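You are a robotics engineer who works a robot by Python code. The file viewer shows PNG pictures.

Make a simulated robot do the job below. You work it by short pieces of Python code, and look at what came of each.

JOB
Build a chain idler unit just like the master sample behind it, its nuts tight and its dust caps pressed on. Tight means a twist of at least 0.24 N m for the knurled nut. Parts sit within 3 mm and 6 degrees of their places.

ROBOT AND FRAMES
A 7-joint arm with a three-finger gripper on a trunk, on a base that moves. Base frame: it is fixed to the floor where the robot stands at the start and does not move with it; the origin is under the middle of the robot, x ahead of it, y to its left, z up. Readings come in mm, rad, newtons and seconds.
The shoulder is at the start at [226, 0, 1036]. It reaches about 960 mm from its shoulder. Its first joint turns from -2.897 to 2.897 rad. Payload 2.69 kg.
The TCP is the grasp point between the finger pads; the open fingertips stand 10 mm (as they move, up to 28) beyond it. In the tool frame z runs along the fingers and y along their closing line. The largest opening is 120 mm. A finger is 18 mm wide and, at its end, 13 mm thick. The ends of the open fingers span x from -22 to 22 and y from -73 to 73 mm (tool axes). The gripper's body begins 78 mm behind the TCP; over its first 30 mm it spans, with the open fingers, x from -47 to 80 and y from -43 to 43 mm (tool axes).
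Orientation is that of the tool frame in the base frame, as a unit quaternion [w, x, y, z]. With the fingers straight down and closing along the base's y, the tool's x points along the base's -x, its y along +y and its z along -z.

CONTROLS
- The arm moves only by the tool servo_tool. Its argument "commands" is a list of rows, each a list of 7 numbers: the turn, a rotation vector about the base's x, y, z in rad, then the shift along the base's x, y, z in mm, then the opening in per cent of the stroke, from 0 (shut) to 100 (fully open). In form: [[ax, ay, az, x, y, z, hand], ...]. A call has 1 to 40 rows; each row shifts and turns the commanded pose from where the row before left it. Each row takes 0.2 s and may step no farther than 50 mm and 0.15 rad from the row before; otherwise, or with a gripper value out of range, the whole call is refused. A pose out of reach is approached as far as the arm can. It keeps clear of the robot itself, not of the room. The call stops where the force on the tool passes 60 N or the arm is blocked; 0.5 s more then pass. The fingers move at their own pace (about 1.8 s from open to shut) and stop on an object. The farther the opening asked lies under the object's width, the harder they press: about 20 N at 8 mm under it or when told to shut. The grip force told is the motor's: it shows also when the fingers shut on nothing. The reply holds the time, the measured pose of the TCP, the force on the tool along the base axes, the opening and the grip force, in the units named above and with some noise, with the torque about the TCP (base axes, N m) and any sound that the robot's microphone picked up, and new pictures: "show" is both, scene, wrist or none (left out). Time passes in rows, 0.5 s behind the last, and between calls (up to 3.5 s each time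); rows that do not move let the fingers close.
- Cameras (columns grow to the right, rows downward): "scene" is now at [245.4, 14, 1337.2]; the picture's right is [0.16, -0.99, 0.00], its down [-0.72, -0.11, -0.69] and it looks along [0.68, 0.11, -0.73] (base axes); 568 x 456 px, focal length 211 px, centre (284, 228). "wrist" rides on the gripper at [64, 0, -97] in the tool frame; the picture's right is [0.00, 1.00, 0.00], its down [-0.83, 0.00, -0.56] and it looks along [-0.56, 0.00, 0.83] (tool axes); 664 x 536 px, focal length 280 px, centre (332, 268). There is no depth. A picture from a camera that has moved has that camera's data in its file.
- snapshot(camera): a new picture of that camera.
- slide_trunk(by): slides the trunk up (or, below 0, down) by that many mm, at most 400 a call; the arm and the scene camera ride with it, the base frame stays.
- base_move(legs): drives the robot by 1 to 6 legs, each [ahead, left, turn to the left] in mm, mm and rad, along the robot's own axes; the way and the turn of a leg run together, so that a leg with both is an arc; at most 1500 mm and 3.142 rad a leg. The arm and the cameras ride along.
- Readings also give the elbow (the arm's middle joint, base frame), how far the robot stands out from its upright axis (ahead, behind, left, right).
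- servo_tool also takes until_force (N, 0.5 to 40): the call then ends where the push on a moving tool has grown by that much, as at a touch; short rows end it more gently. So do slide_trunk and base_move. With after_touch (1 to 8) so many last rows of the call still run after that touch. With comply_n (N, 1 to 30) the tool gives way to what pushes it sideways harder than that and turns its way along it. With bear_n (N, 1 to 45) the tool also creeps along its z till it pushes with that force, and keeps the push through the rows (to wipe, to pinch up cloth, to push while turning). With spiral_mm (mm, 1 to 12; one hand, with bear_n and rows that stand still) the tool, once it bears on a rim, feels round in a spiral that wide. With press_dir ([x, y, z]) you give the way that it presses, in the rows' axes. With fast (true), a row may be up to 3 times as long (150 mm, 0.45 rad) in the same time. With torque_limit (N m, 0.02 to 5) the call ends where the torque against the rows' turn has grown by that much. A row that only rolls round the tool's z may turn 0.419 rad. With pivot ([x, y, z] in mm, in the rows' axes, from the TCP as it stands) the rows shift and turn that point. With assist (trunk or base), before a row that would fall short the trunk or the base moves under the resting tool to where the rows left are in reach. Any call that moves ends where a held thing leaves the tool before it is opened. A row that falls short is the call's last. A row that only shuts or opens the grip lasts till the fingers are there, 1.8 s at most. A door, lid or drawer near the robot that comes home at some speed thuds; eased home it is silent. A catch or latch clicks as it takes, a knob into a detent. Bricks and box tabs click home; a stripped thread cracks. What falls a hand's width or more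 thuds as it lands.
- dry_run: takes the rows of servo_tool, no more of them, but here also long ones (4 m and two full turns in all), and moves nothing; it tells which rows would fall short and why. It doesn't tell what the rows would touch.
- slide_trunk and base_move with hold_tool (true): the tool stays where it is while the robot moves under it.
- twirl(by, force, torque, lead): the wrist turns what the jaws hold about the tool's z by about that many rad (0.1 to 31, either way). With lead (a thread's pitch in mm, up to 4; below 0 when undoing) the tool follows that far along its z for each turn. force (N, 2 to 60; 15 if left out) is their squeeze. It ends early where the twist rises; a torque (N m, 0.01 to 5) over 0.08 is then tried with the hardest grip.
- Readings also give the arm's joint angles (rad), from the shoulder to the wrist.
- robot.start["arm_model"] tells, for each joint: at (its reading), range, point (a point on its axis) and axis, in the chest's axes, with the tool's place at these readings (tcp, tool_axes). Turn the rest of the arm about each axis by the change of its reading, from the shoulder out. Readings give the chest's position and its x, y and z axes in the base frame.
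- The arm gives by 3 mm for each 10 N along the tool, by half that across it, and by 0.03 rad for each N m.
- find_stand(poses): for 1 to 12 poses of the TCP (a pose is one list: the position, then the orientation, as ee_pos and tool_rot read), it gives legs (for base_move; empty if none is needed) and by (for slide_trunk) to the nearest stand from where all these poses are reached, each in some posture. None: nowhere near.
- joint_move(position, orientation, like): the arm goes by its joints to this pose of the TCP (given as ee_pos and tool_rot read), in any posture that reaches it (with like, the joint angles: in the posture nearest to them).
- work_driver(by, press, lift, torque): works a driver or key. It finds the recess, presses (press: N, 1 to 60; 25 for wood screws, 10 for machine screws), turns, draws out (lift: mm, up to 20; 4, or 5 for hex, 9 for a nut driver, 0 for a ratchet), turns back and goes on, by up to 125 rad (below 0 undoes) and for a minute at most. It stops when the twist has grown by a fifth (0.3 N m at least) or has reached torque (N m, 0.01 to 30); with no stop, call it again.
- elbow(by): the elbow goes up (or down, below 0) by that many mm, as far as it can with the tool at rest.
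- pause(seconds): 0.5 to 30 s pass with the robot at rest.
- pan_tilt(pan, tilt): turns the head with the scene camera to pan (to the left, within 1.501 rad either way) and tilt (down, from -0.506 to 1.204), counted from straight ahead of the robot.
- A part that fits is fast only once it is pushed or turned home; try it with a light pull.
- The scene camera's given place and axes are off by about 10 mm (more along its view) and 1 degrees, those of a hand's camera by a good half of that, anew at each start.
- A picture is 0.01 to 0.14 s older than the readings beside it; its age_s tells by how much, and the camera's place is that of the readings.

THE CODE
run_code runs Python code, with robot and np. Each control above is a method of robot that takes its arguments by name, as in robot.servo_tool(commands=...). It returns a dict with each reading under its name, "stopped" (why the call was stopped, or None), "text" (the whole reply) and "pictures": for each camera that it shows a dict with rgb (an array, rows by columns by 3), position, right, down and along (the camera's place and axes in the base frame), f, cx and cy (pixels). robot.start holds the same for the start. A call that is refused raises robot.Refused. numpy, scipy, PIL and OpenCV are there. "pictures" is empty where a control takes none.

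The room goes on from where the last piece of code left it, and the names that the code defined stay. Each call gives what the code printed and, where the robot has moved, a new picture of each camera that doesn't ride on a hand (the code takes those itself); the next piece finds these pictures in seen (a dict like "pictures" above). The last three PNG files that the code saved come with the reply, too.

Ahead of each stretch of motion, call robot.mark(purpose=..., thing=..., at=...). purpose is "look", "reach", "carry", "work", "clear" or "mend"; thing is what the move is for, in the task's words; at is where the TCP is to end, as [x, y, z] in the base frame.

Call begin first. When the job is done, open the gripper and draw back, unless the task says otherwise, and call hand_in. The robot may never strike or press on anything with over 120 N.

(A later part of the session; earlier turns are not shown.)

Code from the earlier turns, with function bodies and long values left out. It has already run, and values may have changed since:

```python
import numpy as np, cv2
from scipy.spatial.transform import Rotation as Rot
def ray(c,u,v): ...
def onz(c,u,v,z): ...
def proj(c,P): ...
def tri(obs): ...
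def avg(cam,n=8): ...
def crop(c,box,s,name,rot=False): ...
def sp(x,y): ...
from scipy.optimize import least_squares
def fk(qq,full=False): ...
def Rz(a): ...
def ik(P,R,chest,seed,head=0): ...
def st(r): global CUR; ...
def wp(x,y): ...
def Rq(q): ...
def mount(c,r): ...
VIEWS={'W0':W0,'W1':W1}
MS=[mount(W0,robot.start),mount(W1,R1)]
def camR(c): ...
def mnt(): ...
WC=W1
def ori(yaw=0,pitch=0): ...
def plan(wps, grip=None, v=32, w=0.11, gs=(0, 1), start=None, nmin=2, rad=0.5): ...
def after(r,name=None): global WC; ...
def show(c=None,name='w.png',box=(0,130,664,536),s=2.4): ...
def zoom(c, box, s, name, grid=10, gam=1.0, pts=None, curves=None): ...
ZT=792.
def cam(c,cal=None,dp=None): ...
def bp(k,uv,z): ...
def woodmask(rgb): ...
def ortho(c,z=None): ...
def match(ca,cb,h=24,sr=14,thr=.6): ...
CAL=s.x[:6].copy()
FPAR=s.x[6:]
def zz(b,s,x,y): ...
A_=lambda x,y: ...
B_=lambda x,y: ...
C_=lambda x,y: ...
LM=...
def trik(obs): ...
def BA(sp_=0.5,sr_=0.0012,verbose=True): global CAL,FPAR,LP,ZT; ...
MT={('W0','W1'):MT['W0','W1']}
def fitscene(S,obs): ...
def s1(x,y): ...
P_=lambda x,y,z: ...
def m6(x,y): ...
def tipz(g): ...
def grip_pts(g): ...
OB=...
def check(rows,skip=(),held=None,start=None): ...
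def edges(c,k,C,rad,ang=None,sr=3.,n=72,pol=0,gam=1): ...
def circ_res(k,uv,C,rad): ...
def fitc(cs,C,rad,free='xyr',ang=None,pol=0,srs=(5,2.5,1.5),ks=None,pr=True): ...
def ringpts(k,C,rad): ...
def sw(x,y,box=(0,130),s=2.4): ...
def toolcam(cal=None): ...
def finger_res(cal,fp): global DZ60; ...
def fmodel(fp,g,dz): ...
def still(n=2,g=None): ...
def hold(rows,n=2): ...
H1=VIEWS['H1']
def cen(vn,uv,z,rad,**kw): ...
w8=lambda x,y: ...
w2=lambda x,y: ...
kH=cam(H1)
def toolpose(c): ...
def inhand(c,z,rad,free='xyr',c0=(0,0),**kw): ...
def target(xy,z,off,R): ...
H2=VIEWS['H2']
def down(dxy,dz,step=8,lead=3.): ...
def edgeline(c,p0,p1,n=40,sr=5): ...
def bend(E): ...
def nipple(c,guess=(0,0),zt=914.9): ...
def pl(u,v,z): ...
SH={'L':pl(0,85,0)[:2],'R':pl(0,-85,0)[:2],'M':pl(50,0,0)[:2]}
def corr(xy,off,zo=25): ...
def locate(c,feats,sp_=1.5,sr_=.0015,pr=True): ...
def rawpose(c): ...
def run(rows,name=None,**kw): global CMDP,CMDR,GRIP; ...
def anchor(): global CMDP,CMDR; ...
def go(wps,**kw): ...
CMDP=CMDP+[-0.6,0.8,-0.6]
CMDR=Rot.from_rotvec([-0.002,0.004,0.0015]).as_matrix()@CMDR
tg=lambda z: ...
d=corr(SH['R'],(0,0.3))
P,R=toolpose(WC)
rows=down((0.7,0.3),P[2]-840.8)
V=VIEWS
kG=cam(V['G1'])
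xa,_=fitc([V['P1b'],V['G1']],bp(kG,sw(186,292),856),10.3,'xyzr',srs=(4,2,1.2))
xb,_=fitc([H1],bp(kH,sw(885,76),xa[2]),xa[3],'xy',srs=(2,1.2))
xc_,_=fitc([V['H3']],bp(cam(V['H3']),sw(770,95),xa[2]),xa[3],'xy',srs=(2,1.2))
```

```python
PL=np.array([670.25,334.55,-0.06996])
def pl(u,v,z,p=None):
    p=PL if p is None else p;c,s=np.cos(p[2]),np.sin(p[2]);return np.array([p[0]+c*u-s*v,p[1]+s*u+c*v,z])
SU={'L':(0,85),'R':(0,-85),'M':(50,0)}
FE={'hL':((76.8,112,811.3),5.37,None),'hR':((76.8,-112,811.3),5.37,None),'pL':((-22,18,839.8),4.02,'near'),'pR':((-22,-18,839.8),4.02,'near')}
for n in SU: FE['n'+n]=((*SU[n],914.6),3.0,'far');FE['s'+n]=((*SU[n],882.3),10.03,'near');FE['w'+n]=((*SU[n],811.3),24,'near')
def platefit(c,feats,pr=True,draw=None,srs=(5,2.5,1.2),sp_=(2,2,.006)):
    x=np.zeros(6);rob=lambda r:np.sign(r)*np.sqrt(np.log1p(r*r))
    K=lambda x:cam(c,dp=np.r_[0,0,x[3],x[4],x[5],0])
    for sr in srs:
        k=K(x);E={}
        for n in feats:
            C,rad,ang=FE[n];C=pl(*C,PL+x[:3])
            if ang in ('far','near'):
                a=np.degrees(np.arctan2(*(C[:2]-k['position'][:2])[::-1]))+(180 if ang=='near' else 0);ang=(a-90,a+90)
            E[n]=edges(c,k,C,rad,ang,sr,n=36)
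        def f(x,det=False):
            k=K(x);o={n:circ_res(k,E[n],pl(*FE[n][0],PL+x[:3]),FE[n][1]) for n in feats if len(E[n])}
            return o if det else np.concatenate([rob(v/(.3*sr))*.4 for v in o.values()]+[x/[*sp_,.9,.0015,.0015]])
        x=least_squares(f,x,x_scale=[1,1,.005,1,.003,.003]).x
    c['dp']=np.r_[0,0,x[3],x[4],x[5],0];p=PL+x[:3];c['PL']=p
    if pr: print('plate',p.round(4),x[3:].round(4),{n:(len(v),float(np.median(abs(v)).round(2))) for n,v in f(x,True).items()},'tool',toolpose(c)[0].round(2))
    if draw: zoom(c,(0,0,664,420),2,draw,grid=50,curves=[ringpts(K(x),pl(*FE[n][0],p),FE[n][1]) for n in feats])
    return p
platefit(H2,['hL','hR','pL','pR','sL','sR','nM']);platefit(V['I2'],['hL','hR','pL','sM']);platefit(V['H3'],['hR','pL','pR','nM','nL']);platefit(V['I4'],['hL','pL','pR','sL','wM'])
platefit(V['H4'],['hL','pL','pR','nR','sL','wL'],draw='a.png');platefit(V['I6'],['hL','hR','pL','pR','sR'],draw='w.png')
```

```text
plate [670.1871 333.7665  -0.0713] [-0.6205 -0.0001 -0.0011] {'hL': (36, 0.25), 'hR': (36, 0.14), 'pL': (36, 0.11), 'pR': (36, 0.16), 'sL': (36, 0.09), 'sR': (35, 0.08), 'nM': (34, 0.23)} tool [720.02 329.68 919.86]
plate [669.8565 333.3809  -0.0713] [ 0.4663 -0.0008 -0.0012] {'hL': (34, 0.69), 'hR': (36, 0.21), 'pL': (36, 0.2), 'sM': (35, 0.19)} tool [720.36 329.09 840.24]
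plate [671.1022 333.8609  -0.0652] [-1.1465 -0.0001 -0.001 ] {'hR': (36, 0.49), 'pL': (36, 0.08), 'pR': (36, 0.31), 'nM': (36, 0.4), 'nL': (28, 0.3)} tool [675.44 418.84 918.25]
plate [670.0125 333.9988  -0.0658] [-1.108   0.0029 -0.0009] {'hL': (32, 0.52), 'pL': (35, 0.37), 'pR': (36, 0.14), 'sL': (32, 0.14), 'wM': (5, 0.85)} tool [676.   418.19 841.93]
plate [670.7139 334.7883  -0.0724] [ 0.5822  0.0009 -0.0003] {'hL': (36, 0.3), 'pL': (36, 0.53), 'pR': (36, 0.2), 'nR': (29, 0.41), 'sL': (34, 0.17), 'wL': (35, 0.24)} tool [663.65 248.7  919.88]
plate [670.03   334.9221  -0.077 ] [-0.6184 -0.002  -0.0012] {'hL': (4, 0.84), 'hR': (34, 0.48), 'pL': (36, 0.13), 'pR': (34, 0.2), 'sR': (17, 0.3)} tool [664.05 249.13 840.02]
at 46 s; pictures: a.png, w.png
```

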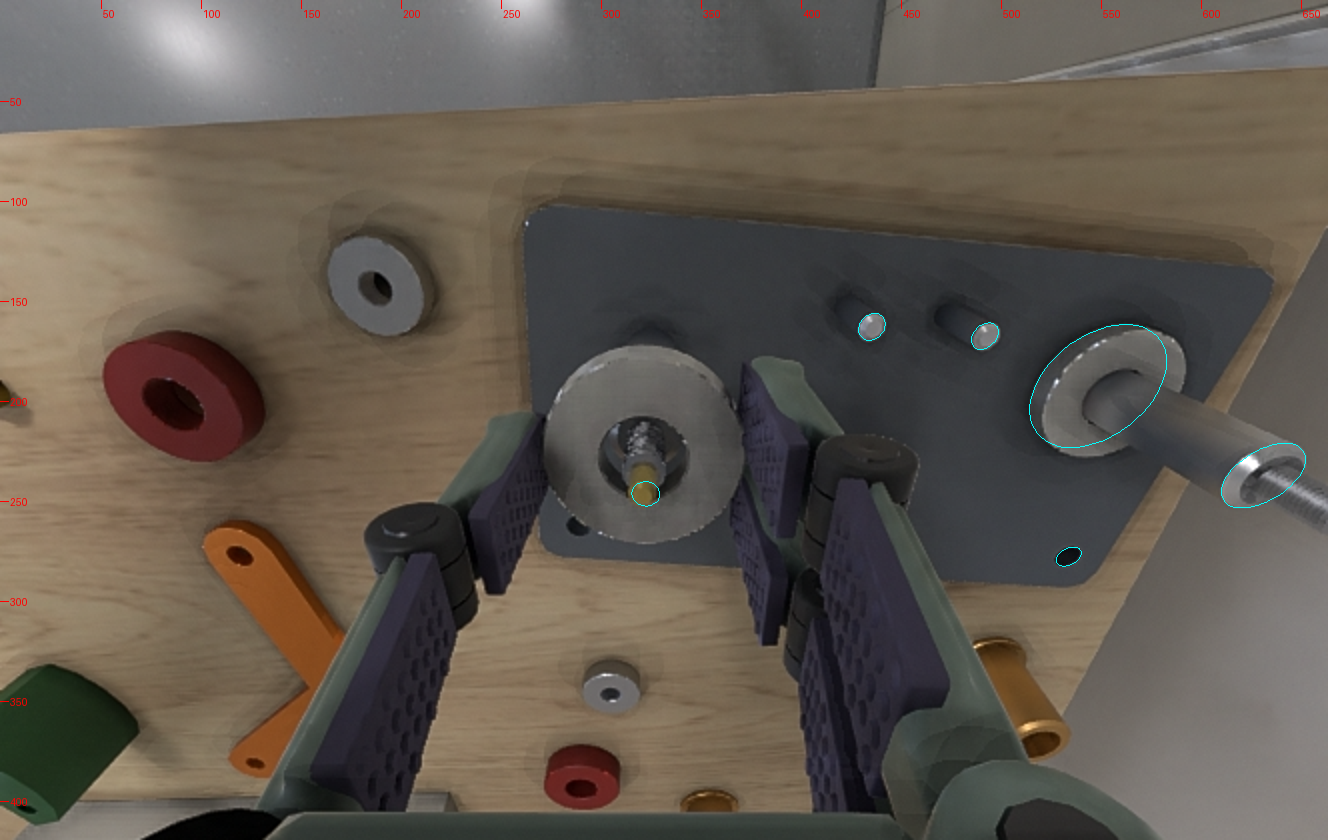

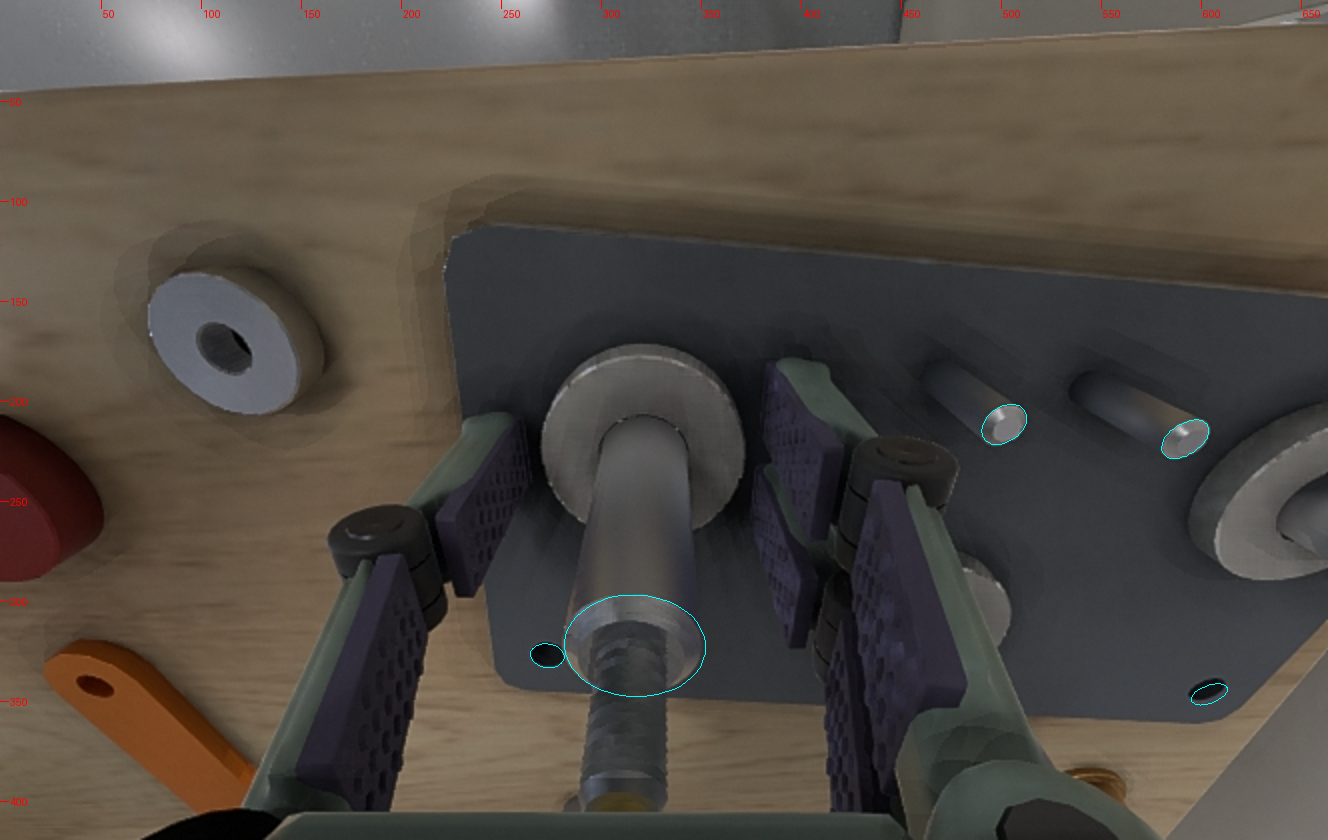

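```python
XP=np.array([670.25,334.3,-0.07, 76.8,112,811.3, -22,18,839.8, 50,85,914.6,882.3])
def setmodel(xp):
    hu,hv,hz,pu,pv,pz,mu,lv,nz,sz=xp[3:]
    su={'L':(0,lv),'R':(0,-lv),'M':(mu,0)}
    fe={'hL':((hu,hv,hz),5.37,None),'hR':((hu,-hv,hz),5.37,None),'pL':((pu,pv,pz),4.02,'near'),'pR':((pu,-pv,pz),4.02,'near')}
    for n in su: fe['n'+n]=((*su[n],nz),3.0,'far');fe['s'+n]=((*su[n],sz),10.03,'near');fe['w'+n]=((*su[n],hz),24,'near')
    return su,fe
PV_={'H1':['hL','hR','pL','pR','sL','sR','nL','nR'],'H2':['hL','hR','pL','pR','sL','sR','nM'],'I2':['hL','hR','pL','sM'],'H3':['hR','pL','pR','nM','nL'],'I4':['hL','pL','pR','sL'],'H4':['hL','pL','pR','nR','sL'],'I6':['hL','hR','pL','pR','sR'],'W1':['sR','sM','pR','nR']}
def BA2(sp_=0.7,sr_=0.0015,srch=3):
    global CAL,ZT,FPAR,LP,XP,PL,SU,FE
    names=sorted({n for ab in MT for n in ab}|{n for o in LM.values() for n,_ in o}|set(PV_))
    E={};su,fe=setmodel(XP)
    for v,fs in PV_.items():
        c=V[v];k=cam(c);p=c.get('PL',XP[:3])
        for n in fs:
            C,rad,ang=fe[n];C=pl(*C,p)
            if ang in ('far','near'):
                a=np.degrees(np.arctan2(*(C[:2]-k['position'][:2])[::-1]))+(180 if ang=='near' else 0);ang=(a-85,a+85)
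            e=edges(c,k,C,rad,ang,srch,n=24)
            if len(e)>5: E[v,n]=e
    nx=len(XP);rob=lambda r:np.sign(r)*np.sqrt(np.log1p(r*r))
    def f(x,det=False):
        cal=x[:6];zt=x[6];fp=x[7:12];xp=x[12:12+nx];dp=x[12+nx:].reshape(-1,6);su,fe=setmodel(xp)
        K={n:cam(V[n],cal,dp[i]) for i,n in enumerate(names)}
        out=[rob(finger_res(cal,fp)/0.9),cal[:3]/5,cal[3:]/.01,(dp[:,:3]/sp_).ravel(),(dp[:,3:]/sr_).ravel()];D={};LP={}
        for (a,b),m in MT.items():
            e=proj(K[b],bp(K[a],m[:,:2],zt))-m[:,2:4];D[a,b]=e
            out.append((rob(e/0.5)/max(1,np.sqrt(len(m)/40))).ravel())
        for n,o in LM.items():
            P=trik([(K[v],uv) for v,uv in o]);LP[n]=P
            if n.startswith('T_'): out.append([(P[2]-zt)/0.7])
            e=np.array([proj(K[v],P)-uv for v,uv in o]);out.append(rob(e.ravel()/0.4))
        for (v,n),e in E.items():
            r_=circ_res(K[v],e,pl(*fe[n][0],xp[:3]),fe[n][1]);D[v,n]=r_;out.append(rob(r_/.4)*.6)
        return (D,LP) if det else np.concatenate(out)
    x0=np.r_[CAL,ZT,FPAR,XP,np.concatenate([V[n].get('dp',np.zeros(6)) for n in names])]
    s=least_squares(f,x0,x_scale=np.r_[1,1,1,.003,.003,.003,np.ones(6),1,1,.003,np.ones(nx-3),np.tile([1,1,1,.003,.003,.003],len(names))],max_nfev=30)
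    CAL=s.x[:6].copy();ZT=s.x[6];FPAR=s.x[7:12];XP=s.x[12:12+nx].copy();PL=XP[:3].copy();SU,FE=setmodel(XP)
    for i,n in enumerate(names): V[n]['dp']=s.x[12+nx+6*i:18+nx+6*i];V[n].pop('PL',None)
    sd=np.sqrt(np.diag(np.linalg.inv(s.jac.T@s.jac)))
    print('CAL',CAL.round(4),'+-',sd[:6].round(4),'ZT',round(ZT,2),FPAR.round(1),'XP',XP.round(3))
    D,LP=f(s.x,True);print({n:float(np.median(abs(e)).round(2)) for n,e in D.items()})
    return names
BA2();nm=BA2(srch=1.5)
for n in nm: print(n,V[n]['dp'].round(4))
print(mnt(),np.std([m[0] for m in MS],0))
```

```text
CAL [4.2471 7.2903 0.0121 0.0059 0.0003 0.0004] +- [0.1336 0.909  1.3433 0.0009 0.0007 0.0008] ZT 799.1 [  8.9   8.5  12.7   8.  -37.3] XP [670.489 334.162  -0.07   77.048 112.073 810.885 -21.973  17.985 841.513  50.063  85.007 915.074 882.552]
{('W0', 'W1'): 0.07, ('W1', 'M1'): 0.13, ('M1', 'P1b'): 0.16, ('W1', 'H1'): 0.06, ('H1', 'P1b'): 0.18, ('H1', 'M1'): 0.19, ('P1b', 'G1'): 0.15, ('H1', 'hL'): 0.15, ('H1', 'hR'): 0.09, ('H1', 'pL'): 0.06, ('H1', 'pR'): 0.2, ('H1', 'sL'): 0.1, ('H1', 'sR'): 0.09, ('H1', 'nL'): 0.44, ('H1', 'nR'): 0.12, ('H2', 'hL'): 0.14, ('H2', 'hR'): 0.09, ('H2', 'pL'): 0.1, ('H2', 'pR'): 0.08, ('H2', 'sL'): 0.1, ('H2', 'sR'): 0.05, ('H2', 'nM'): 0.06, ('I2', 'hL'): 0.15, ('I2', 'hR'): 0.19, ('I2', 'pL'): 0.06, ('I2', 'sM'): 0.1, ('H3', 'hR'): 0.07, ('H3', 'pL'): 0.05, ('H3', 'pR'): 0.07, ('H3', 'nM'): 0.33, ('H3', 'nL'): 0.23, ('I4', 'hL'): 0.09, ('I4', 'pL'): 0.11, ('I4', 'pR'): 0.11, ('I4', 'sL'): 0.11, ('H4', 'hL'): 0.08, ('H4', 'pL'): 0.07, ('H4', 'pR'): 0.06, ('H4', 'nR'): 0.22, ('H4', 'sL'): 0.1, ('I6', 'hL'): 0.11, ('I6', 'hR'): 0.15, ('I6', 'pL'): 0.09, ('I6', 'pR'): 0.09, ('I6', 'sR'): 0.15, ('W1', 'sR'): 0.11, ('W1', 'sM'): 0.15, ('W1', 'pR'): 0.05, ('W1', 'nR'): 0.17}
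CAL [4.2474 7.2843 0.0179 0.0059 0.0003 0.0004] +- [0.1335 0.909  1.3432 0.0009 0.0007 0.0008] ZT 799.1 [  8.9   8.5  12.7   8.  -37.3] XP [670.497 334.16   -0.07   77.049 112.079 810.862 -21.98   17.985 841.525  50.042  85.008 915.111 882.549]
{('W0', 'W1'): 0.08, ('W1', 'M1'): 0.13, ('M1', 'P1b'): 0.16, ('W1', 'H1'): 0.06, ('H1', 'P1b'): 0.18, ('H1', 'M1'): 0.2, ('P1b', 'G1'): 0.15, ('H1', 'hL'): 0.15, ('H1', 'hR'): 0.09, ('H1', 'pL'): 0.05, ('H1', 'pR'): 0.2, ('H1', 'sL'): 0.09, ('H1', 'sR'): 0.09, ('H1', 'nL'): 0.47, ('H1', 'nR'): 0.1, ('H2', 'hL'): 0.15, ('H2', 'hR'): 0.09, ('H2', 'pL'): 0.1, ('H2', 'pR'): 0.1, ('H2', 'sL'): 0.1, ('H2', 'sR'): 0.06, ('H2', 'nM'): 0.05, ('I2', 'hL'): 0.18, ('I2', 'hR'): 0.19, ('I2', 'pL'): 0.08, ('I2', 'sM'): 0.09, ('H3', 'hR'): 0.09, ('H3', 'pL'): 0.04, ('H3', 'pR'): 0.08, ('H3', 'nM'): 0.34, ('H3', 'nL'): 0.16, ('I4', 'hL'): 0.13, ('I4', 'pL'): 0.12, ('I4', 'pR'): 0.12, ('I4', 'sL'): 0.1, ('H4', 'hL'): 0.07, ('H4', 'pL'): 0.09, ('H4', 'pR'): 0.05, ('H4', 'nR'): 0.21, ('H4', 'sL'): 0.08, ('I6', 'hL'): 0.08, ('I6', 'hR'): 0.15, ('I6', 'pL'): 0.08, ('I6', 'pR'): 0.09, ('I6', 'sR'): 0.06, ('W1', 'sR'): 0.11, ('W1', 'sM'): 0.14, ('W1', 'pR'): 0.07, ('W1', 'nR'): 0.15}
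G1 [ 0.1737 -0.3625  0.0802 -0.0002 -0.0001  0.0004]
H1 [-0.6307  0.1799  0.1754 -0.0007 -0.0003 -0.0021]
H2 [ 0.1091  0.349  -0.3784  0.0002 -0.      0.0007]
H3 [-0.2651 -0.3679 -1.0091  0.0009  0.0007 -0.0021]
H4 [ 0.053   0.0684  0.533  -0.0005  0.0007  0.0011]
I2 [0.3483 0.8231 0.7309 0.0003 0.0005 0.0004]
I4 [ 0.0119  0.0706 -0.1883  0.0001 -0.0005  0.0017]
I6 [ 0.3975 -0.4219  0.1402 -0.0004 -0.0011 -0.0003]
M1 [-0.1598 -0.3201 -0.744  -0.      0.0005 -0.0003]
P1b [-0.5482  0.1158 -0.2639 -0.0003  0.0003 -0.0007]
W0 [ 0.4457  0.6299  0.1756  0.001  -0.0005 -0.0003]
W1 [ 0.0656 -0.7634  0.7495 -0.0006  0.      0.0013]
(array([ 63.44322493,   0.64029521, -95.83776024]), array([[ 0.00431253, -0.83105434, -0.55617451],
       [ 0.9999907 ,  0.00354954,  0.00245001],
       [-0.00006193, -0.55617991,  0.83106192]])) [0.61191901 0.67873514 0.89738071]
at 46 s; pictures: none, as the robot has not moved
```

```python
SH={n:pl(*SU[n],0)[:2] for n in SU};print(SH)
BU={'B':fitc([H1],[977.9,288,852.5],10.2,'xy',srs=(2,1.2))[0],'A':fitc([V['P1b'],V['G1']],[1076,293,852.5],10.2,'xy',srs=(2,1.2))[0],'C':fitc([V['H3']],[836,435.4,852.5],10.2,'xy',srs=(2,1.2))[0]}
for n in BU: OB['bush'+n]=(BU[n][0],BU[n][1],17,853)
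def tipz(g): return np.interp(g,[0,30,46,60,90,120],[28,29,28.7,27,21,10])
CMDP=np.array([664.6,249.5,840.8]);CMDR=Rot.from_rotvec([0.001,-0.001,0.0015]).as_matrix()@ori(0)
b=BU['B']
rows=go([((CMDP[0],CMDP[1],940),None),((800,265,950),None),((b[0],b[1],900),ori(0)),((b[0],b[1],850),None)],grip=46,gs=(.35,.7))
check(rows,skip=['bushB'])
robot.mark(purpose='reach',thing='bush',at=[978,288,850])
r=run(hold(rows,1)+still(1,20)+still(2,20),'G4');show()
a=inhand(WC,-2.5,10.2,'xyz')
```

```text
{'L': array([676.44328143, 418.96004903]), 'R': array([664.55084277, 249.35972499]), 'M': array([720.41641828, 330.65952294])}
circle [978.05 287.88 852.5   10.2 ] n 72 mad 0.19
circle [1076.14  293.2   852.5    10.2 ] n 144 mad 0.12
circle [836.09 434.59 852.5   10.2 ] n 72 mad 0.14
rows 17 clear [((9.5, 0), 'shR'), ((19.8, 0), 'table'), ((24.2, 6), 'shM')] every row is in reach
t 51.2 pos [977.7, 289.0, 850.1] q [0.0, 0.001, 1.0, 0.0] F [-0.6, 0.2, 0.1] T [0.02, -0.03, 0.0] gap 29.4 ff 18.1  
  tool [977.41 287.82 849.14] z [ 0.0005  0.0001 -1.    ] yaw -0.02 j [0.459, 1.695, -1.583, 1.412, -1.447, 1.58, -2.19]
  > mean force: [0.05, -0.39, -0.16]
  > joints allow a turn about the tool's z of: [5.411, -0.698]
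  e_cam [-0.64 -0.07 -0.86] e_ee [-0.35  1.12  0.1 ] erot [ 0.0001 -0.0005 -0.0004]
circle [-0.56 -0.12 -2.69 10.2 ] n 72 mad 0.09
at 51 s; pictures: scene, w.png
```

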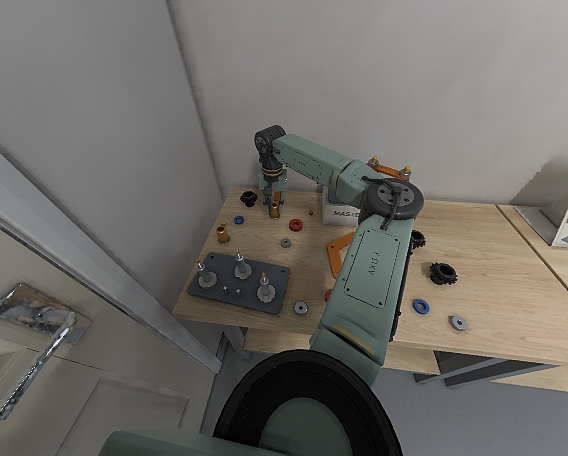

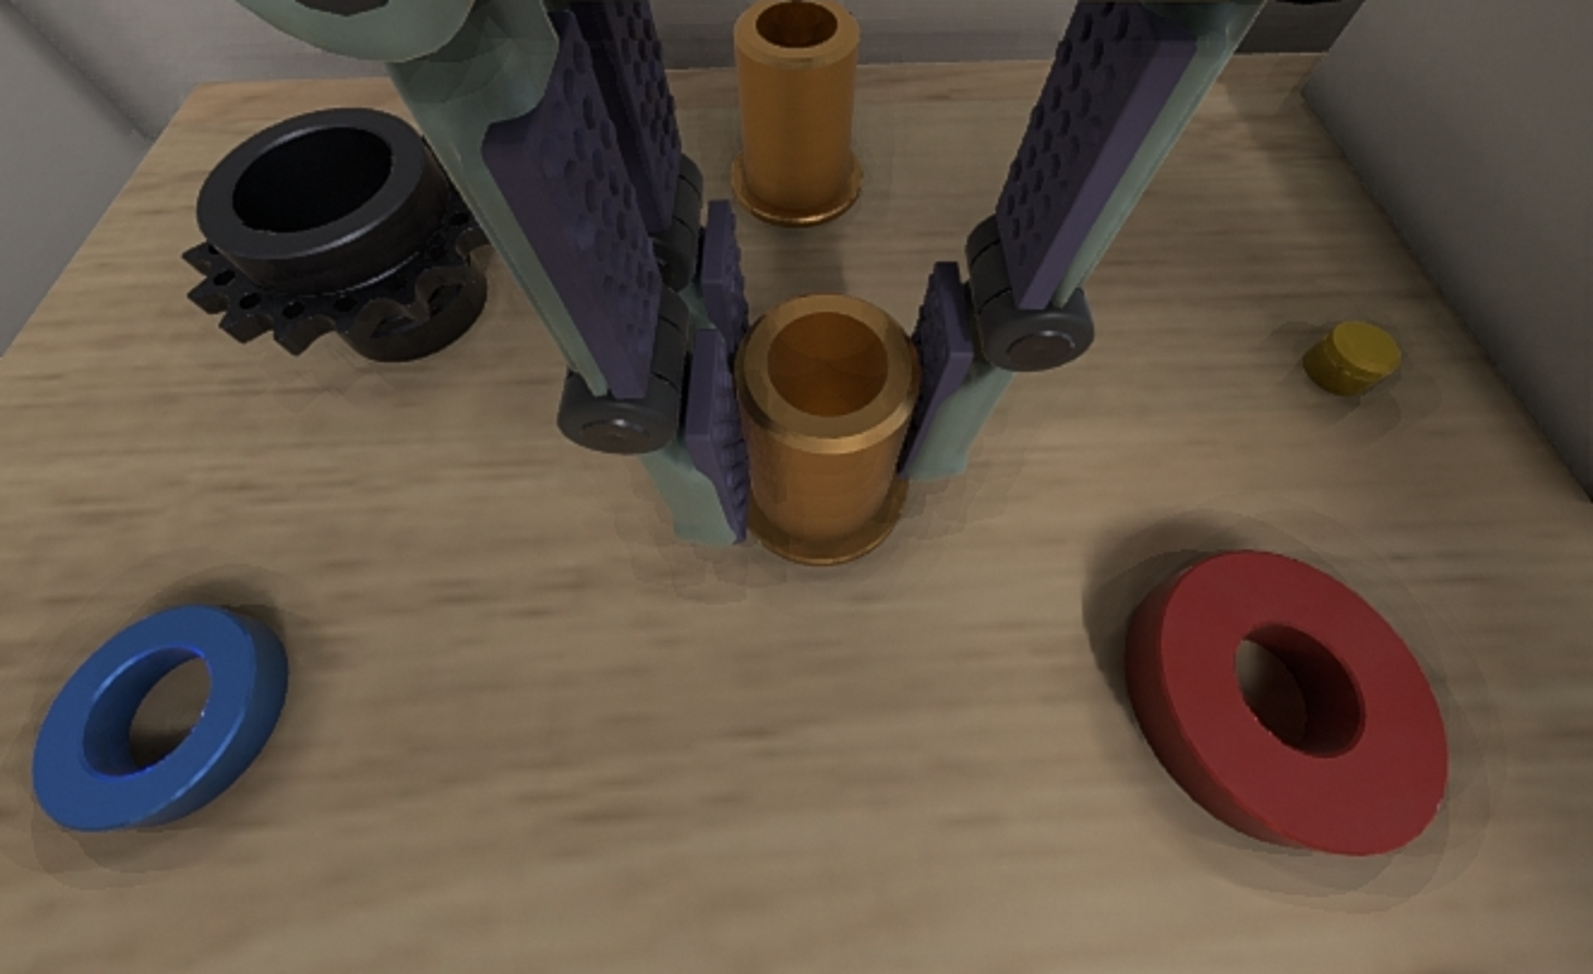

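```python
del OB['bushB']
offb=(-0.3,0.)
def carry_to(s,off,via,zin,zh,name,R=None,held=None,v=32):
    R=ori(0) if R is None else R
    tg=lambda z:target(SH[s],z,off,R)
    rows=go(via+[(tg(zin),R),(tg(zh),None)],v=v);check(rows,skip=['sh'+s],held=held)
    return run(hold(rows),name)
robot.mark(purpose='carry',thing='bush',at=[720,331,871])
r=carry_to('M',offb,[((970,290,895),None),((810,320,992),None)],982,942,'H5',held=(16,51));show()
p=platefit(WC,['hL','hR','pL','pR','sL','sR']);a=inhand(WC,-2.7,10.2,'xyz');f_=inhand(WC,50,18.8,'xy',ang=(-50,50))
print(corr(pl(*SU['M'],0,p)[:2],a,50))
```

```text
rows 13 clear [((3.7, 0), 'table')] every row is in reach
t 54.3 pos [720.0, 330.2, 943.2] q [0.0, 0.001, 1.0, 0.0] F [0.2, -0.2, -2.6] T [0.0, 0.02, 0.0] gap 28.9 ff 18.6  
  tool [718.26 329.6  941.67] z [-0.0018 -0.0007 -1.    ] yaw 0.01 j [0.637, 1.904, -1.306, 2.185, -1.147, 1.585, -1.546]
  > mean force: [-0.04, 0.07, -2.76]
  > joints allow a turn about the tool's z of: [4.538, -1.571]
  e_cam [-1.85 -1.06 -0.33] e_ee [-0.12 -0.46  1.2 ] erot [-0.0007  0.0018  0.0001]
plate [670.0145 334.1101  -0.0709] [ 0.9654 -0.0001 -0.0009] {'hL': (36, 0.12), 'hR': (36, 0.1), 'pL': (36, 0.1), 'pR': (36, 0.11), 'sL': (36, 0.1), 'sR': (36, 0.07)} tool [718.35 329.59 942.69]
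circle [-1.11 -0.17  2.09 10.2 ] n 72 mad 0.09
circle [ 0.87 -0.11 50.   18.8 ] n 70 mad 0.16
[0.51180381 1.18358737]
at 54 s; pictures: scene, w.png
```

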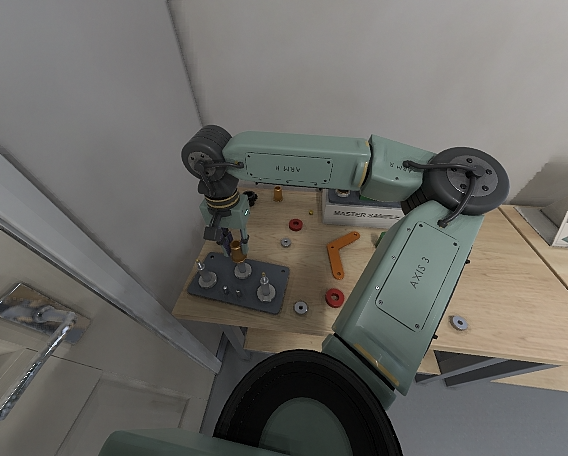

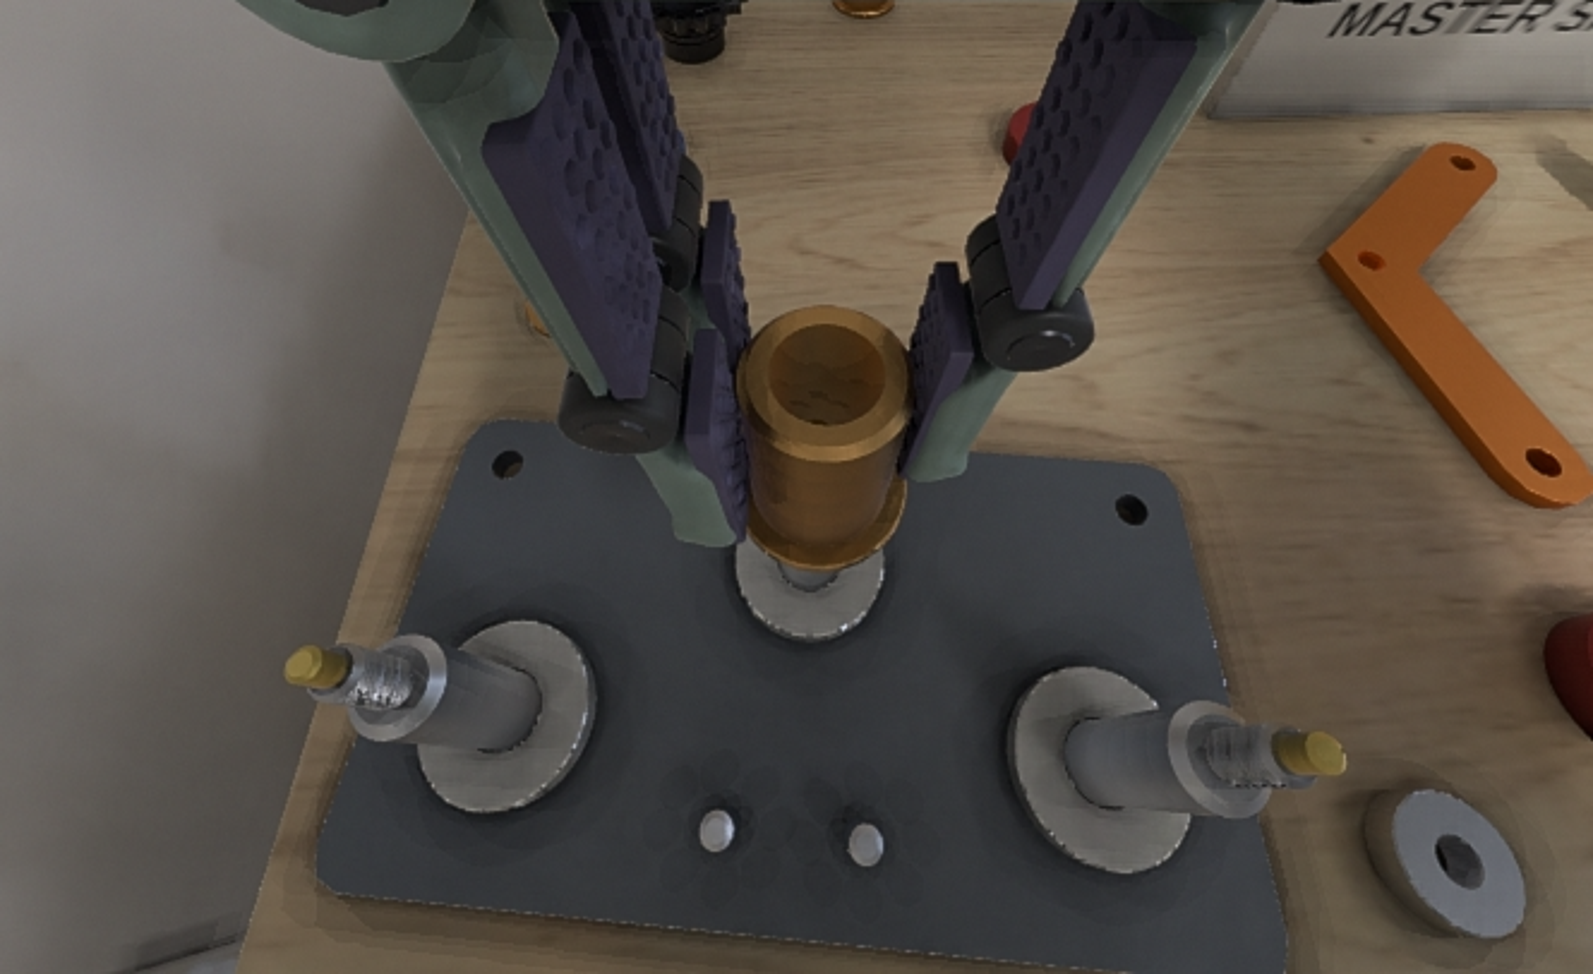

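```python
f_=inhand(WC,55,18.8,'xy',ang=(-50,50));f_=inhand(WC,55,18.8,'xyr',ang=(-70,70))
d=corr(pl(*SU['M'],0,p)[:2],(-0.9,-0.1),50);print(d)
P,R=toolpose(WC)
r=run(down(d*0.8,P[2]-(820.3+55.4-1)),'I7',until_force=10,comply_n=2);show()
a=inhand(WC,2,10.2,'xyz',ang=(-100,100))
```

```text
circle [-0.36 -0.24 55.   18.8 ] n 71 mad 0.16
circle [-2.82 -0.77 55.   21.2 ] n 66 mad 0.23
[0.72397891 1.11298548]
t 57.5 pos [719.4, 330.9, 875.3] q [0.001, 0.001, 1.0, 0.0] F [-0.8, -0.7, 2.7] T [-0.04, -0.1, -0.01] gap 28.9 ff 17.8  
  tool [719.11 331.41 875.2 ] z [ 0.0017 -0.0012 -1.    ] yaw -0.02 j [0.618, 1.834, -1.457, 2.246, -1.297, 1.492, -1.511]
  > joints allow a turn about the tool's z of: [4.538, -1.571]
  e_cam [-1.59 -0.14  1.19] e_ee [-1.3  -0.65  1.29] erot [-0.0012 -0.0017 -0.0003]
circle [-2.71 -0.73  5.29 10.2 ] n 63 mad 0.18
at 58 s; pictures: scene, w.png
```

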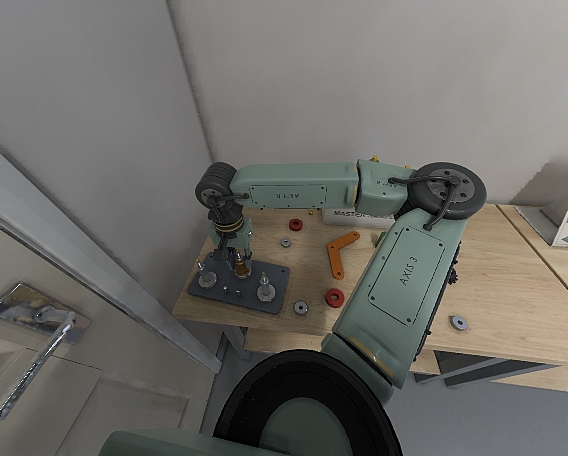

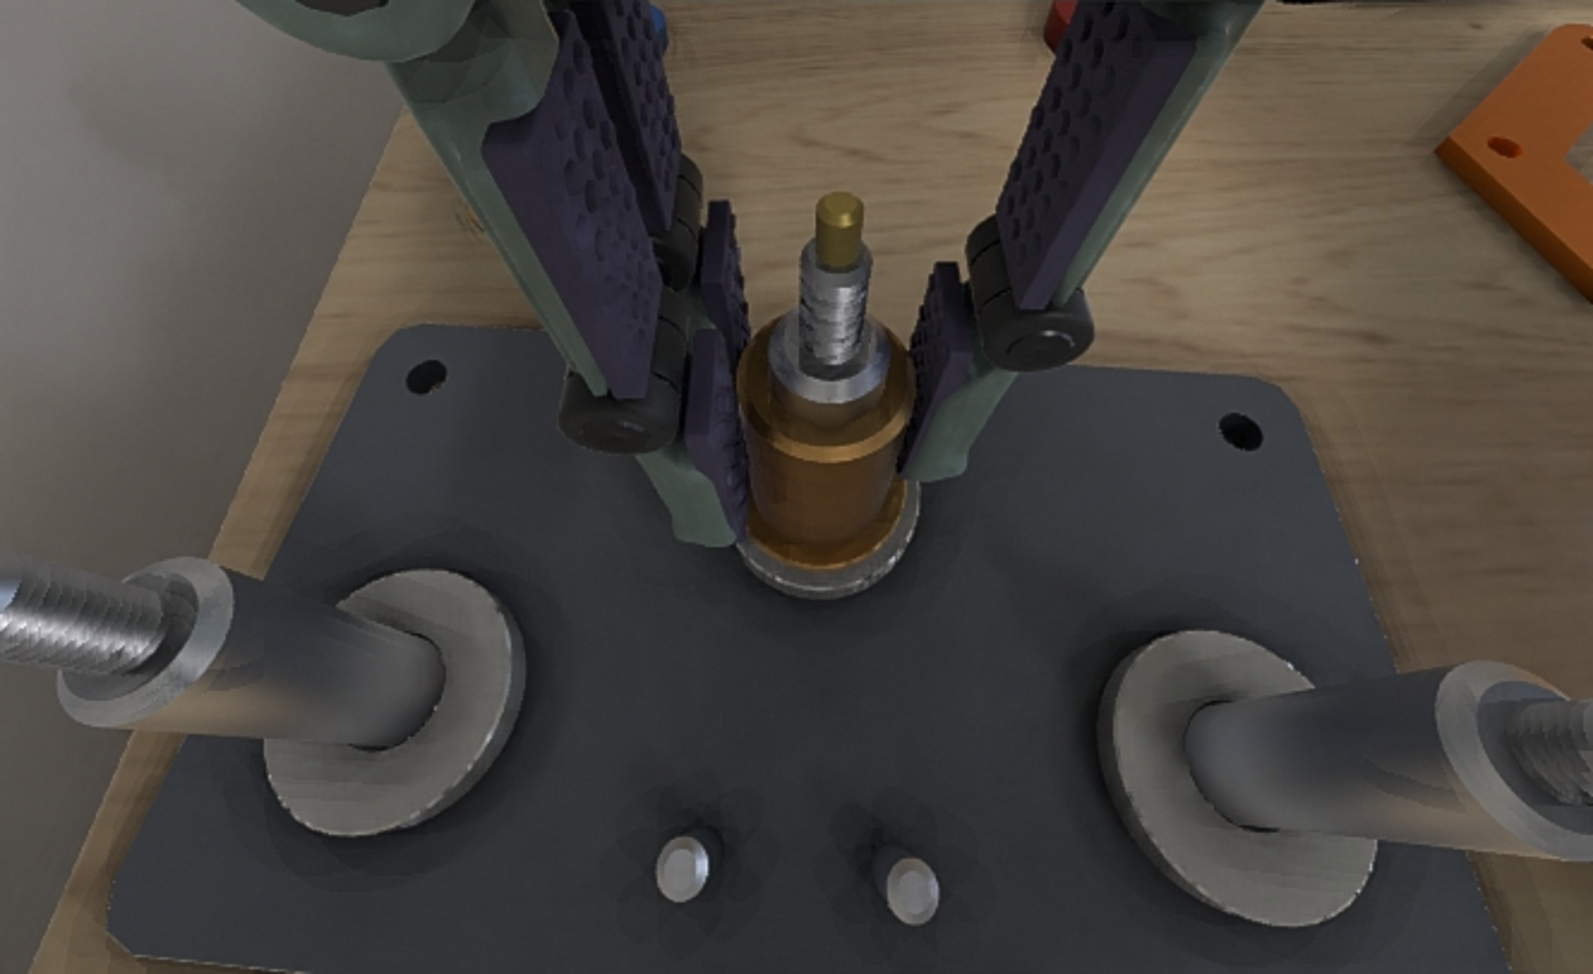

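```python
robot.mark(purpose='clear',thing='bush',at=[720,331,950])
r=run(still(1,44),'I8')
p=platefit(WC,['hL','hR','pL','pR','sM','nM','sR']);fitc(WC,[*pl(*SU['M'],0,p)[:2],871],15.5,'z',ang=(130,230))
xs_,_=fitc(V['G4'],bp(cam(V['G4']),sw(313,180),850),16,'xyr',srs=(4,2,1.2))
xs_,_=fitc([V['G4'],H1],xs_[:3],xs_[3],'xyzr',srs=(4,2,1.2));fitc([V['G4']],xs_[:3],23,'r',ang=(-20,120),srs=(4,2,1.2))
OB['sprA']=(xs_[0],xs_[1],36,851)
b=BU['A']
rows=go([((CMDP[0]+.5,CMDP[1],945),None),((850,315,955),None),((b[0]-1,b[1],905),ori(0)),((b[0],b[1],848),None)],grip=46)
check(rows,skip=['bushA'])
```

```text
t 58.5 pos [719.5, 330.9, 875.4] q [0.0, 0.001, 1.0, 0.0] F [-0.2, 0.2, 0.1] T [0.02, -0.03, -0.03] gap 44.5 ff 0.1  
  tool [719.29 330.46 876.65] z [ 0.0002 -0.0003 -1.    ] yaw 0.1 j [0.618, 1.834, -1.457, 2.244, -1.295, 1.494, -1.513]
  > mean force: [0.1, 0.03, -0.8]
  > joints allow a turn about the tool's z of: [4.538, -1.571]
  e_cam [ 0.03 -0.7   1.4 ] e_ee [ 0.24 -0.25  0.15] erot [0.0009 0.0014 0.0021]
plate [670.05   333.5737  -0.0689] [-0.4619  0.0003  0.0003] {'hL': (36, 0.13), 'hR': (36, 0.14), 'pL': (36, 0.1), 'pR': (36, 0.11), 'sM': (36, 0.09), 'nM': (36, 0.13), 'sR': (35, 0.1)} tool [719.25 330.49 876.16]
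circle [719.97 330.13 870.88  15.5 ] n 72 mad 0.16
circle [1023.62  393.82  850.     15.45] n 72 mad 0.13
circle [1028.03  398.09  845.86   16.09] n 143 mad 0.21
circle [1028.03  398.09  845.86   23.09] n 72 mad 0.14
rows 17 clear [((8.6, 16), 'wall'), ((11.5, 0), 'shM'), ((21.1, 16), 'table')] every row is in reach
at 59 s; pictures: scene
```

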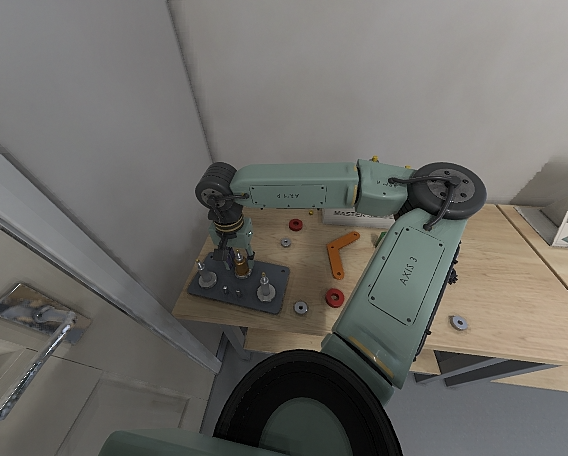

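```python
robot.mark(purpose='reach',thing='bush',at=[1076,293,848])
r=run(hold(rows,1)+still(1,15)+still(2,15),'G5');show()
a=inhand(WC,-4.5,10.2,'xyz')
```

```text
t 63.4 pos [1075.3, 291.3, 847.9] q [0.002, -0.001, 1.0, 0.002] F [-1.0, 0.5, 0.5] T [0.0, 0.02, -0.01] gap 30.5 ff 19.8  
  tool [1076.36  291.76  848.38] z [ 0.0026  0.0041 -1.    ] yaw 0.02 j [0.188, 1.67, -1.609, 0.812, -1.47, 1.606, -2.522]
  > mean force: [-0.25, 0.29, -0.21]
  > joints allow a turn about the tool's z of: [5.585, -0.349]
  e_cam [ 0.23 -1.44  0.38] e_ee [-0.84 -1.9  -0.1 ] erot [ 0.0041 -0.0026  0.0003]
circle [ 0.11  0.7  -3.51 10.2 ] n 72 mad 0.08
at 63 s; pictures: scene, w.png
```

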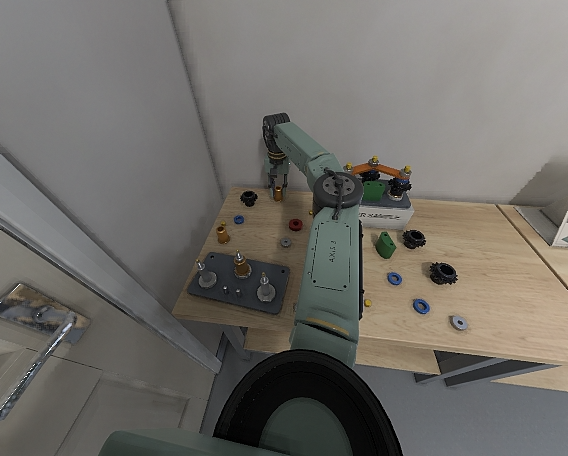

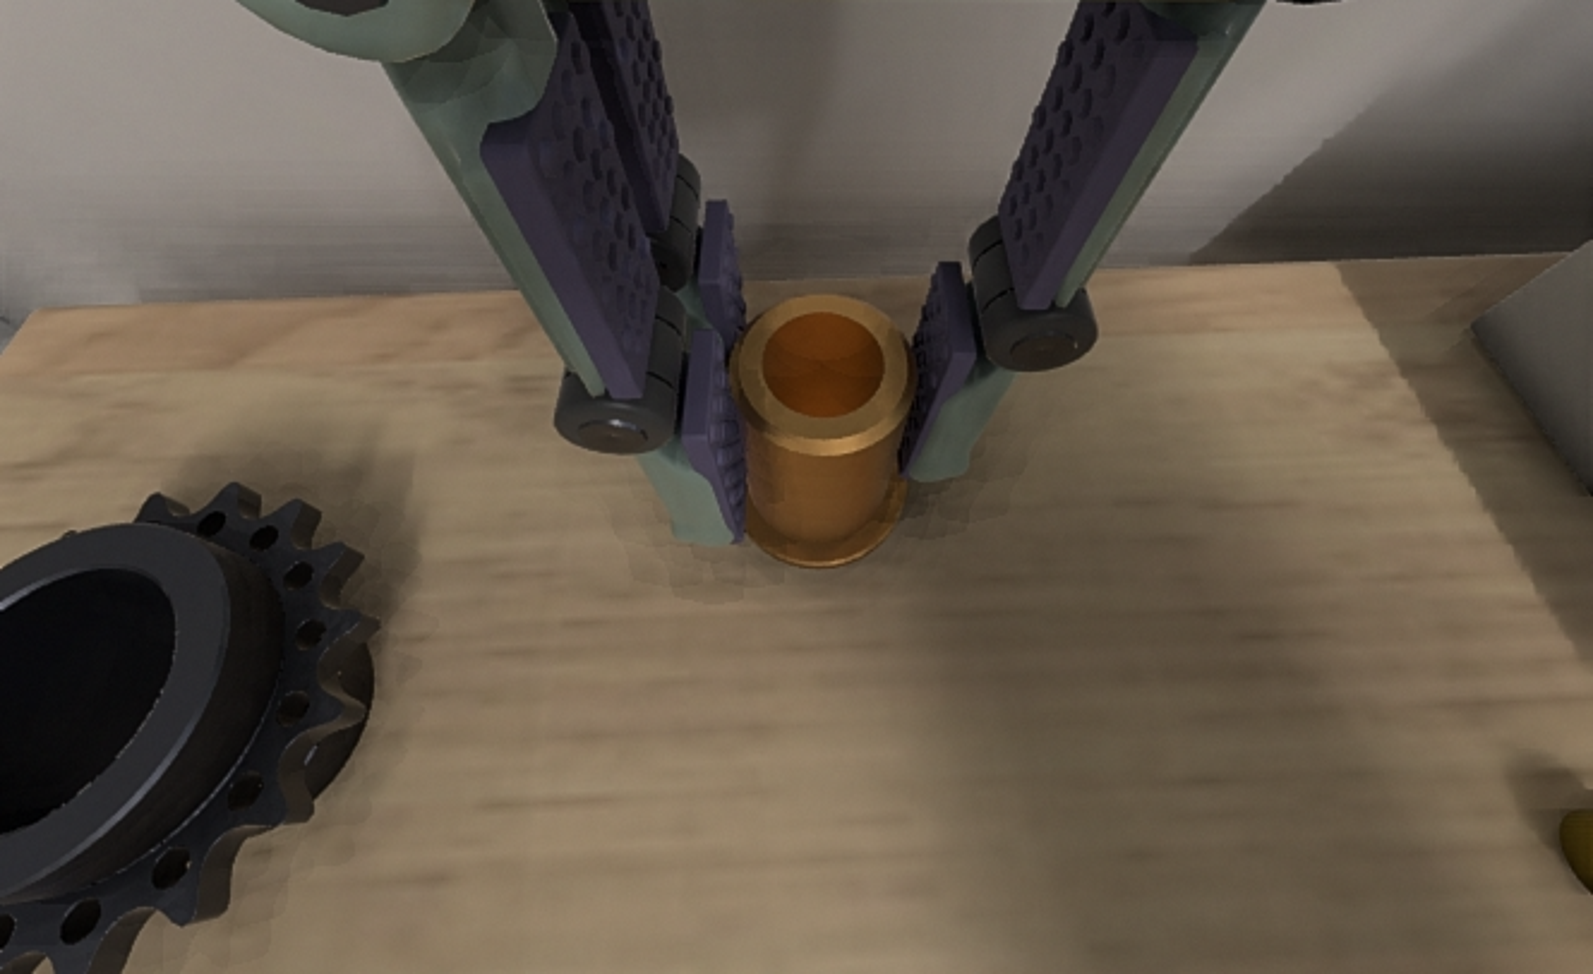

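```python
del OB['bushA']
robot.mark(purpose='carry',thing='bush',at=[665,249,871])
r=carry_to('R',(0,.3),[((1068,292,880),None),((800,255,995),None)],988,946,'H6',held=(16,52),v=28);show()
p=platefit(WC,['hL','pL','pR','sL','nM']);a=inhand(WC,-2.7,10.2,'xyz');f_=inhand(WC,a[2]+53,18.8,'xy',ang=(-50,50))
print(corr(pl(*SU['R'],0,p)[:2],(a+f_)/2,50))
```

```text
rows 20 clear [((1.1, 0), 'table'), ((9.5, 0), 'wall')] every row is in reach
t 67.9 pos [666.2, 248.5, 944.3] q [-0.001, 0.0, 1.0, 0.001] F [0.5, 0.1, -2.3] T [0.01, 0.03, -0.03] gap 30.5 ff 20.5  
  tool [665.19 248.21 942.8 ] z [-0.0027  0.0051 -1.    ] yaw 0.05 j [0.939, 1.88, -1.161, 2.428, -1.059, 1.587, -1.587]
  > mean force: [0.34, 0.01, -3.04]
  > joints allow a turn about the tool's z of: [4.712, -1.571]
  e_cam [ 0.64 -0.85 -3.2 ] e_ee [ 1.65 -0.56 -1.7 ] erot [0.0051 0.0027 0.0009]
plate [670.064  334.5549  -0.0712] [ 0.1246 -0.001  -0.0001] {'hL': (36, 0.1), 'pL': (36, 0.12), 'pR': (36, 0.07), 'sL': (36, 0.1), 'nM': (32, 0.39)} tool [665.21 248.12 942.93]
circle [-0.41  1.   -3.41 10.2 ] n 70 mad 0.11
circle [-0.22  0.47 49.59 18.8 ] n 66 mad 0.19
[-1.37572851  0.70108048]
at 68 s; pictures: scene, w.png
```

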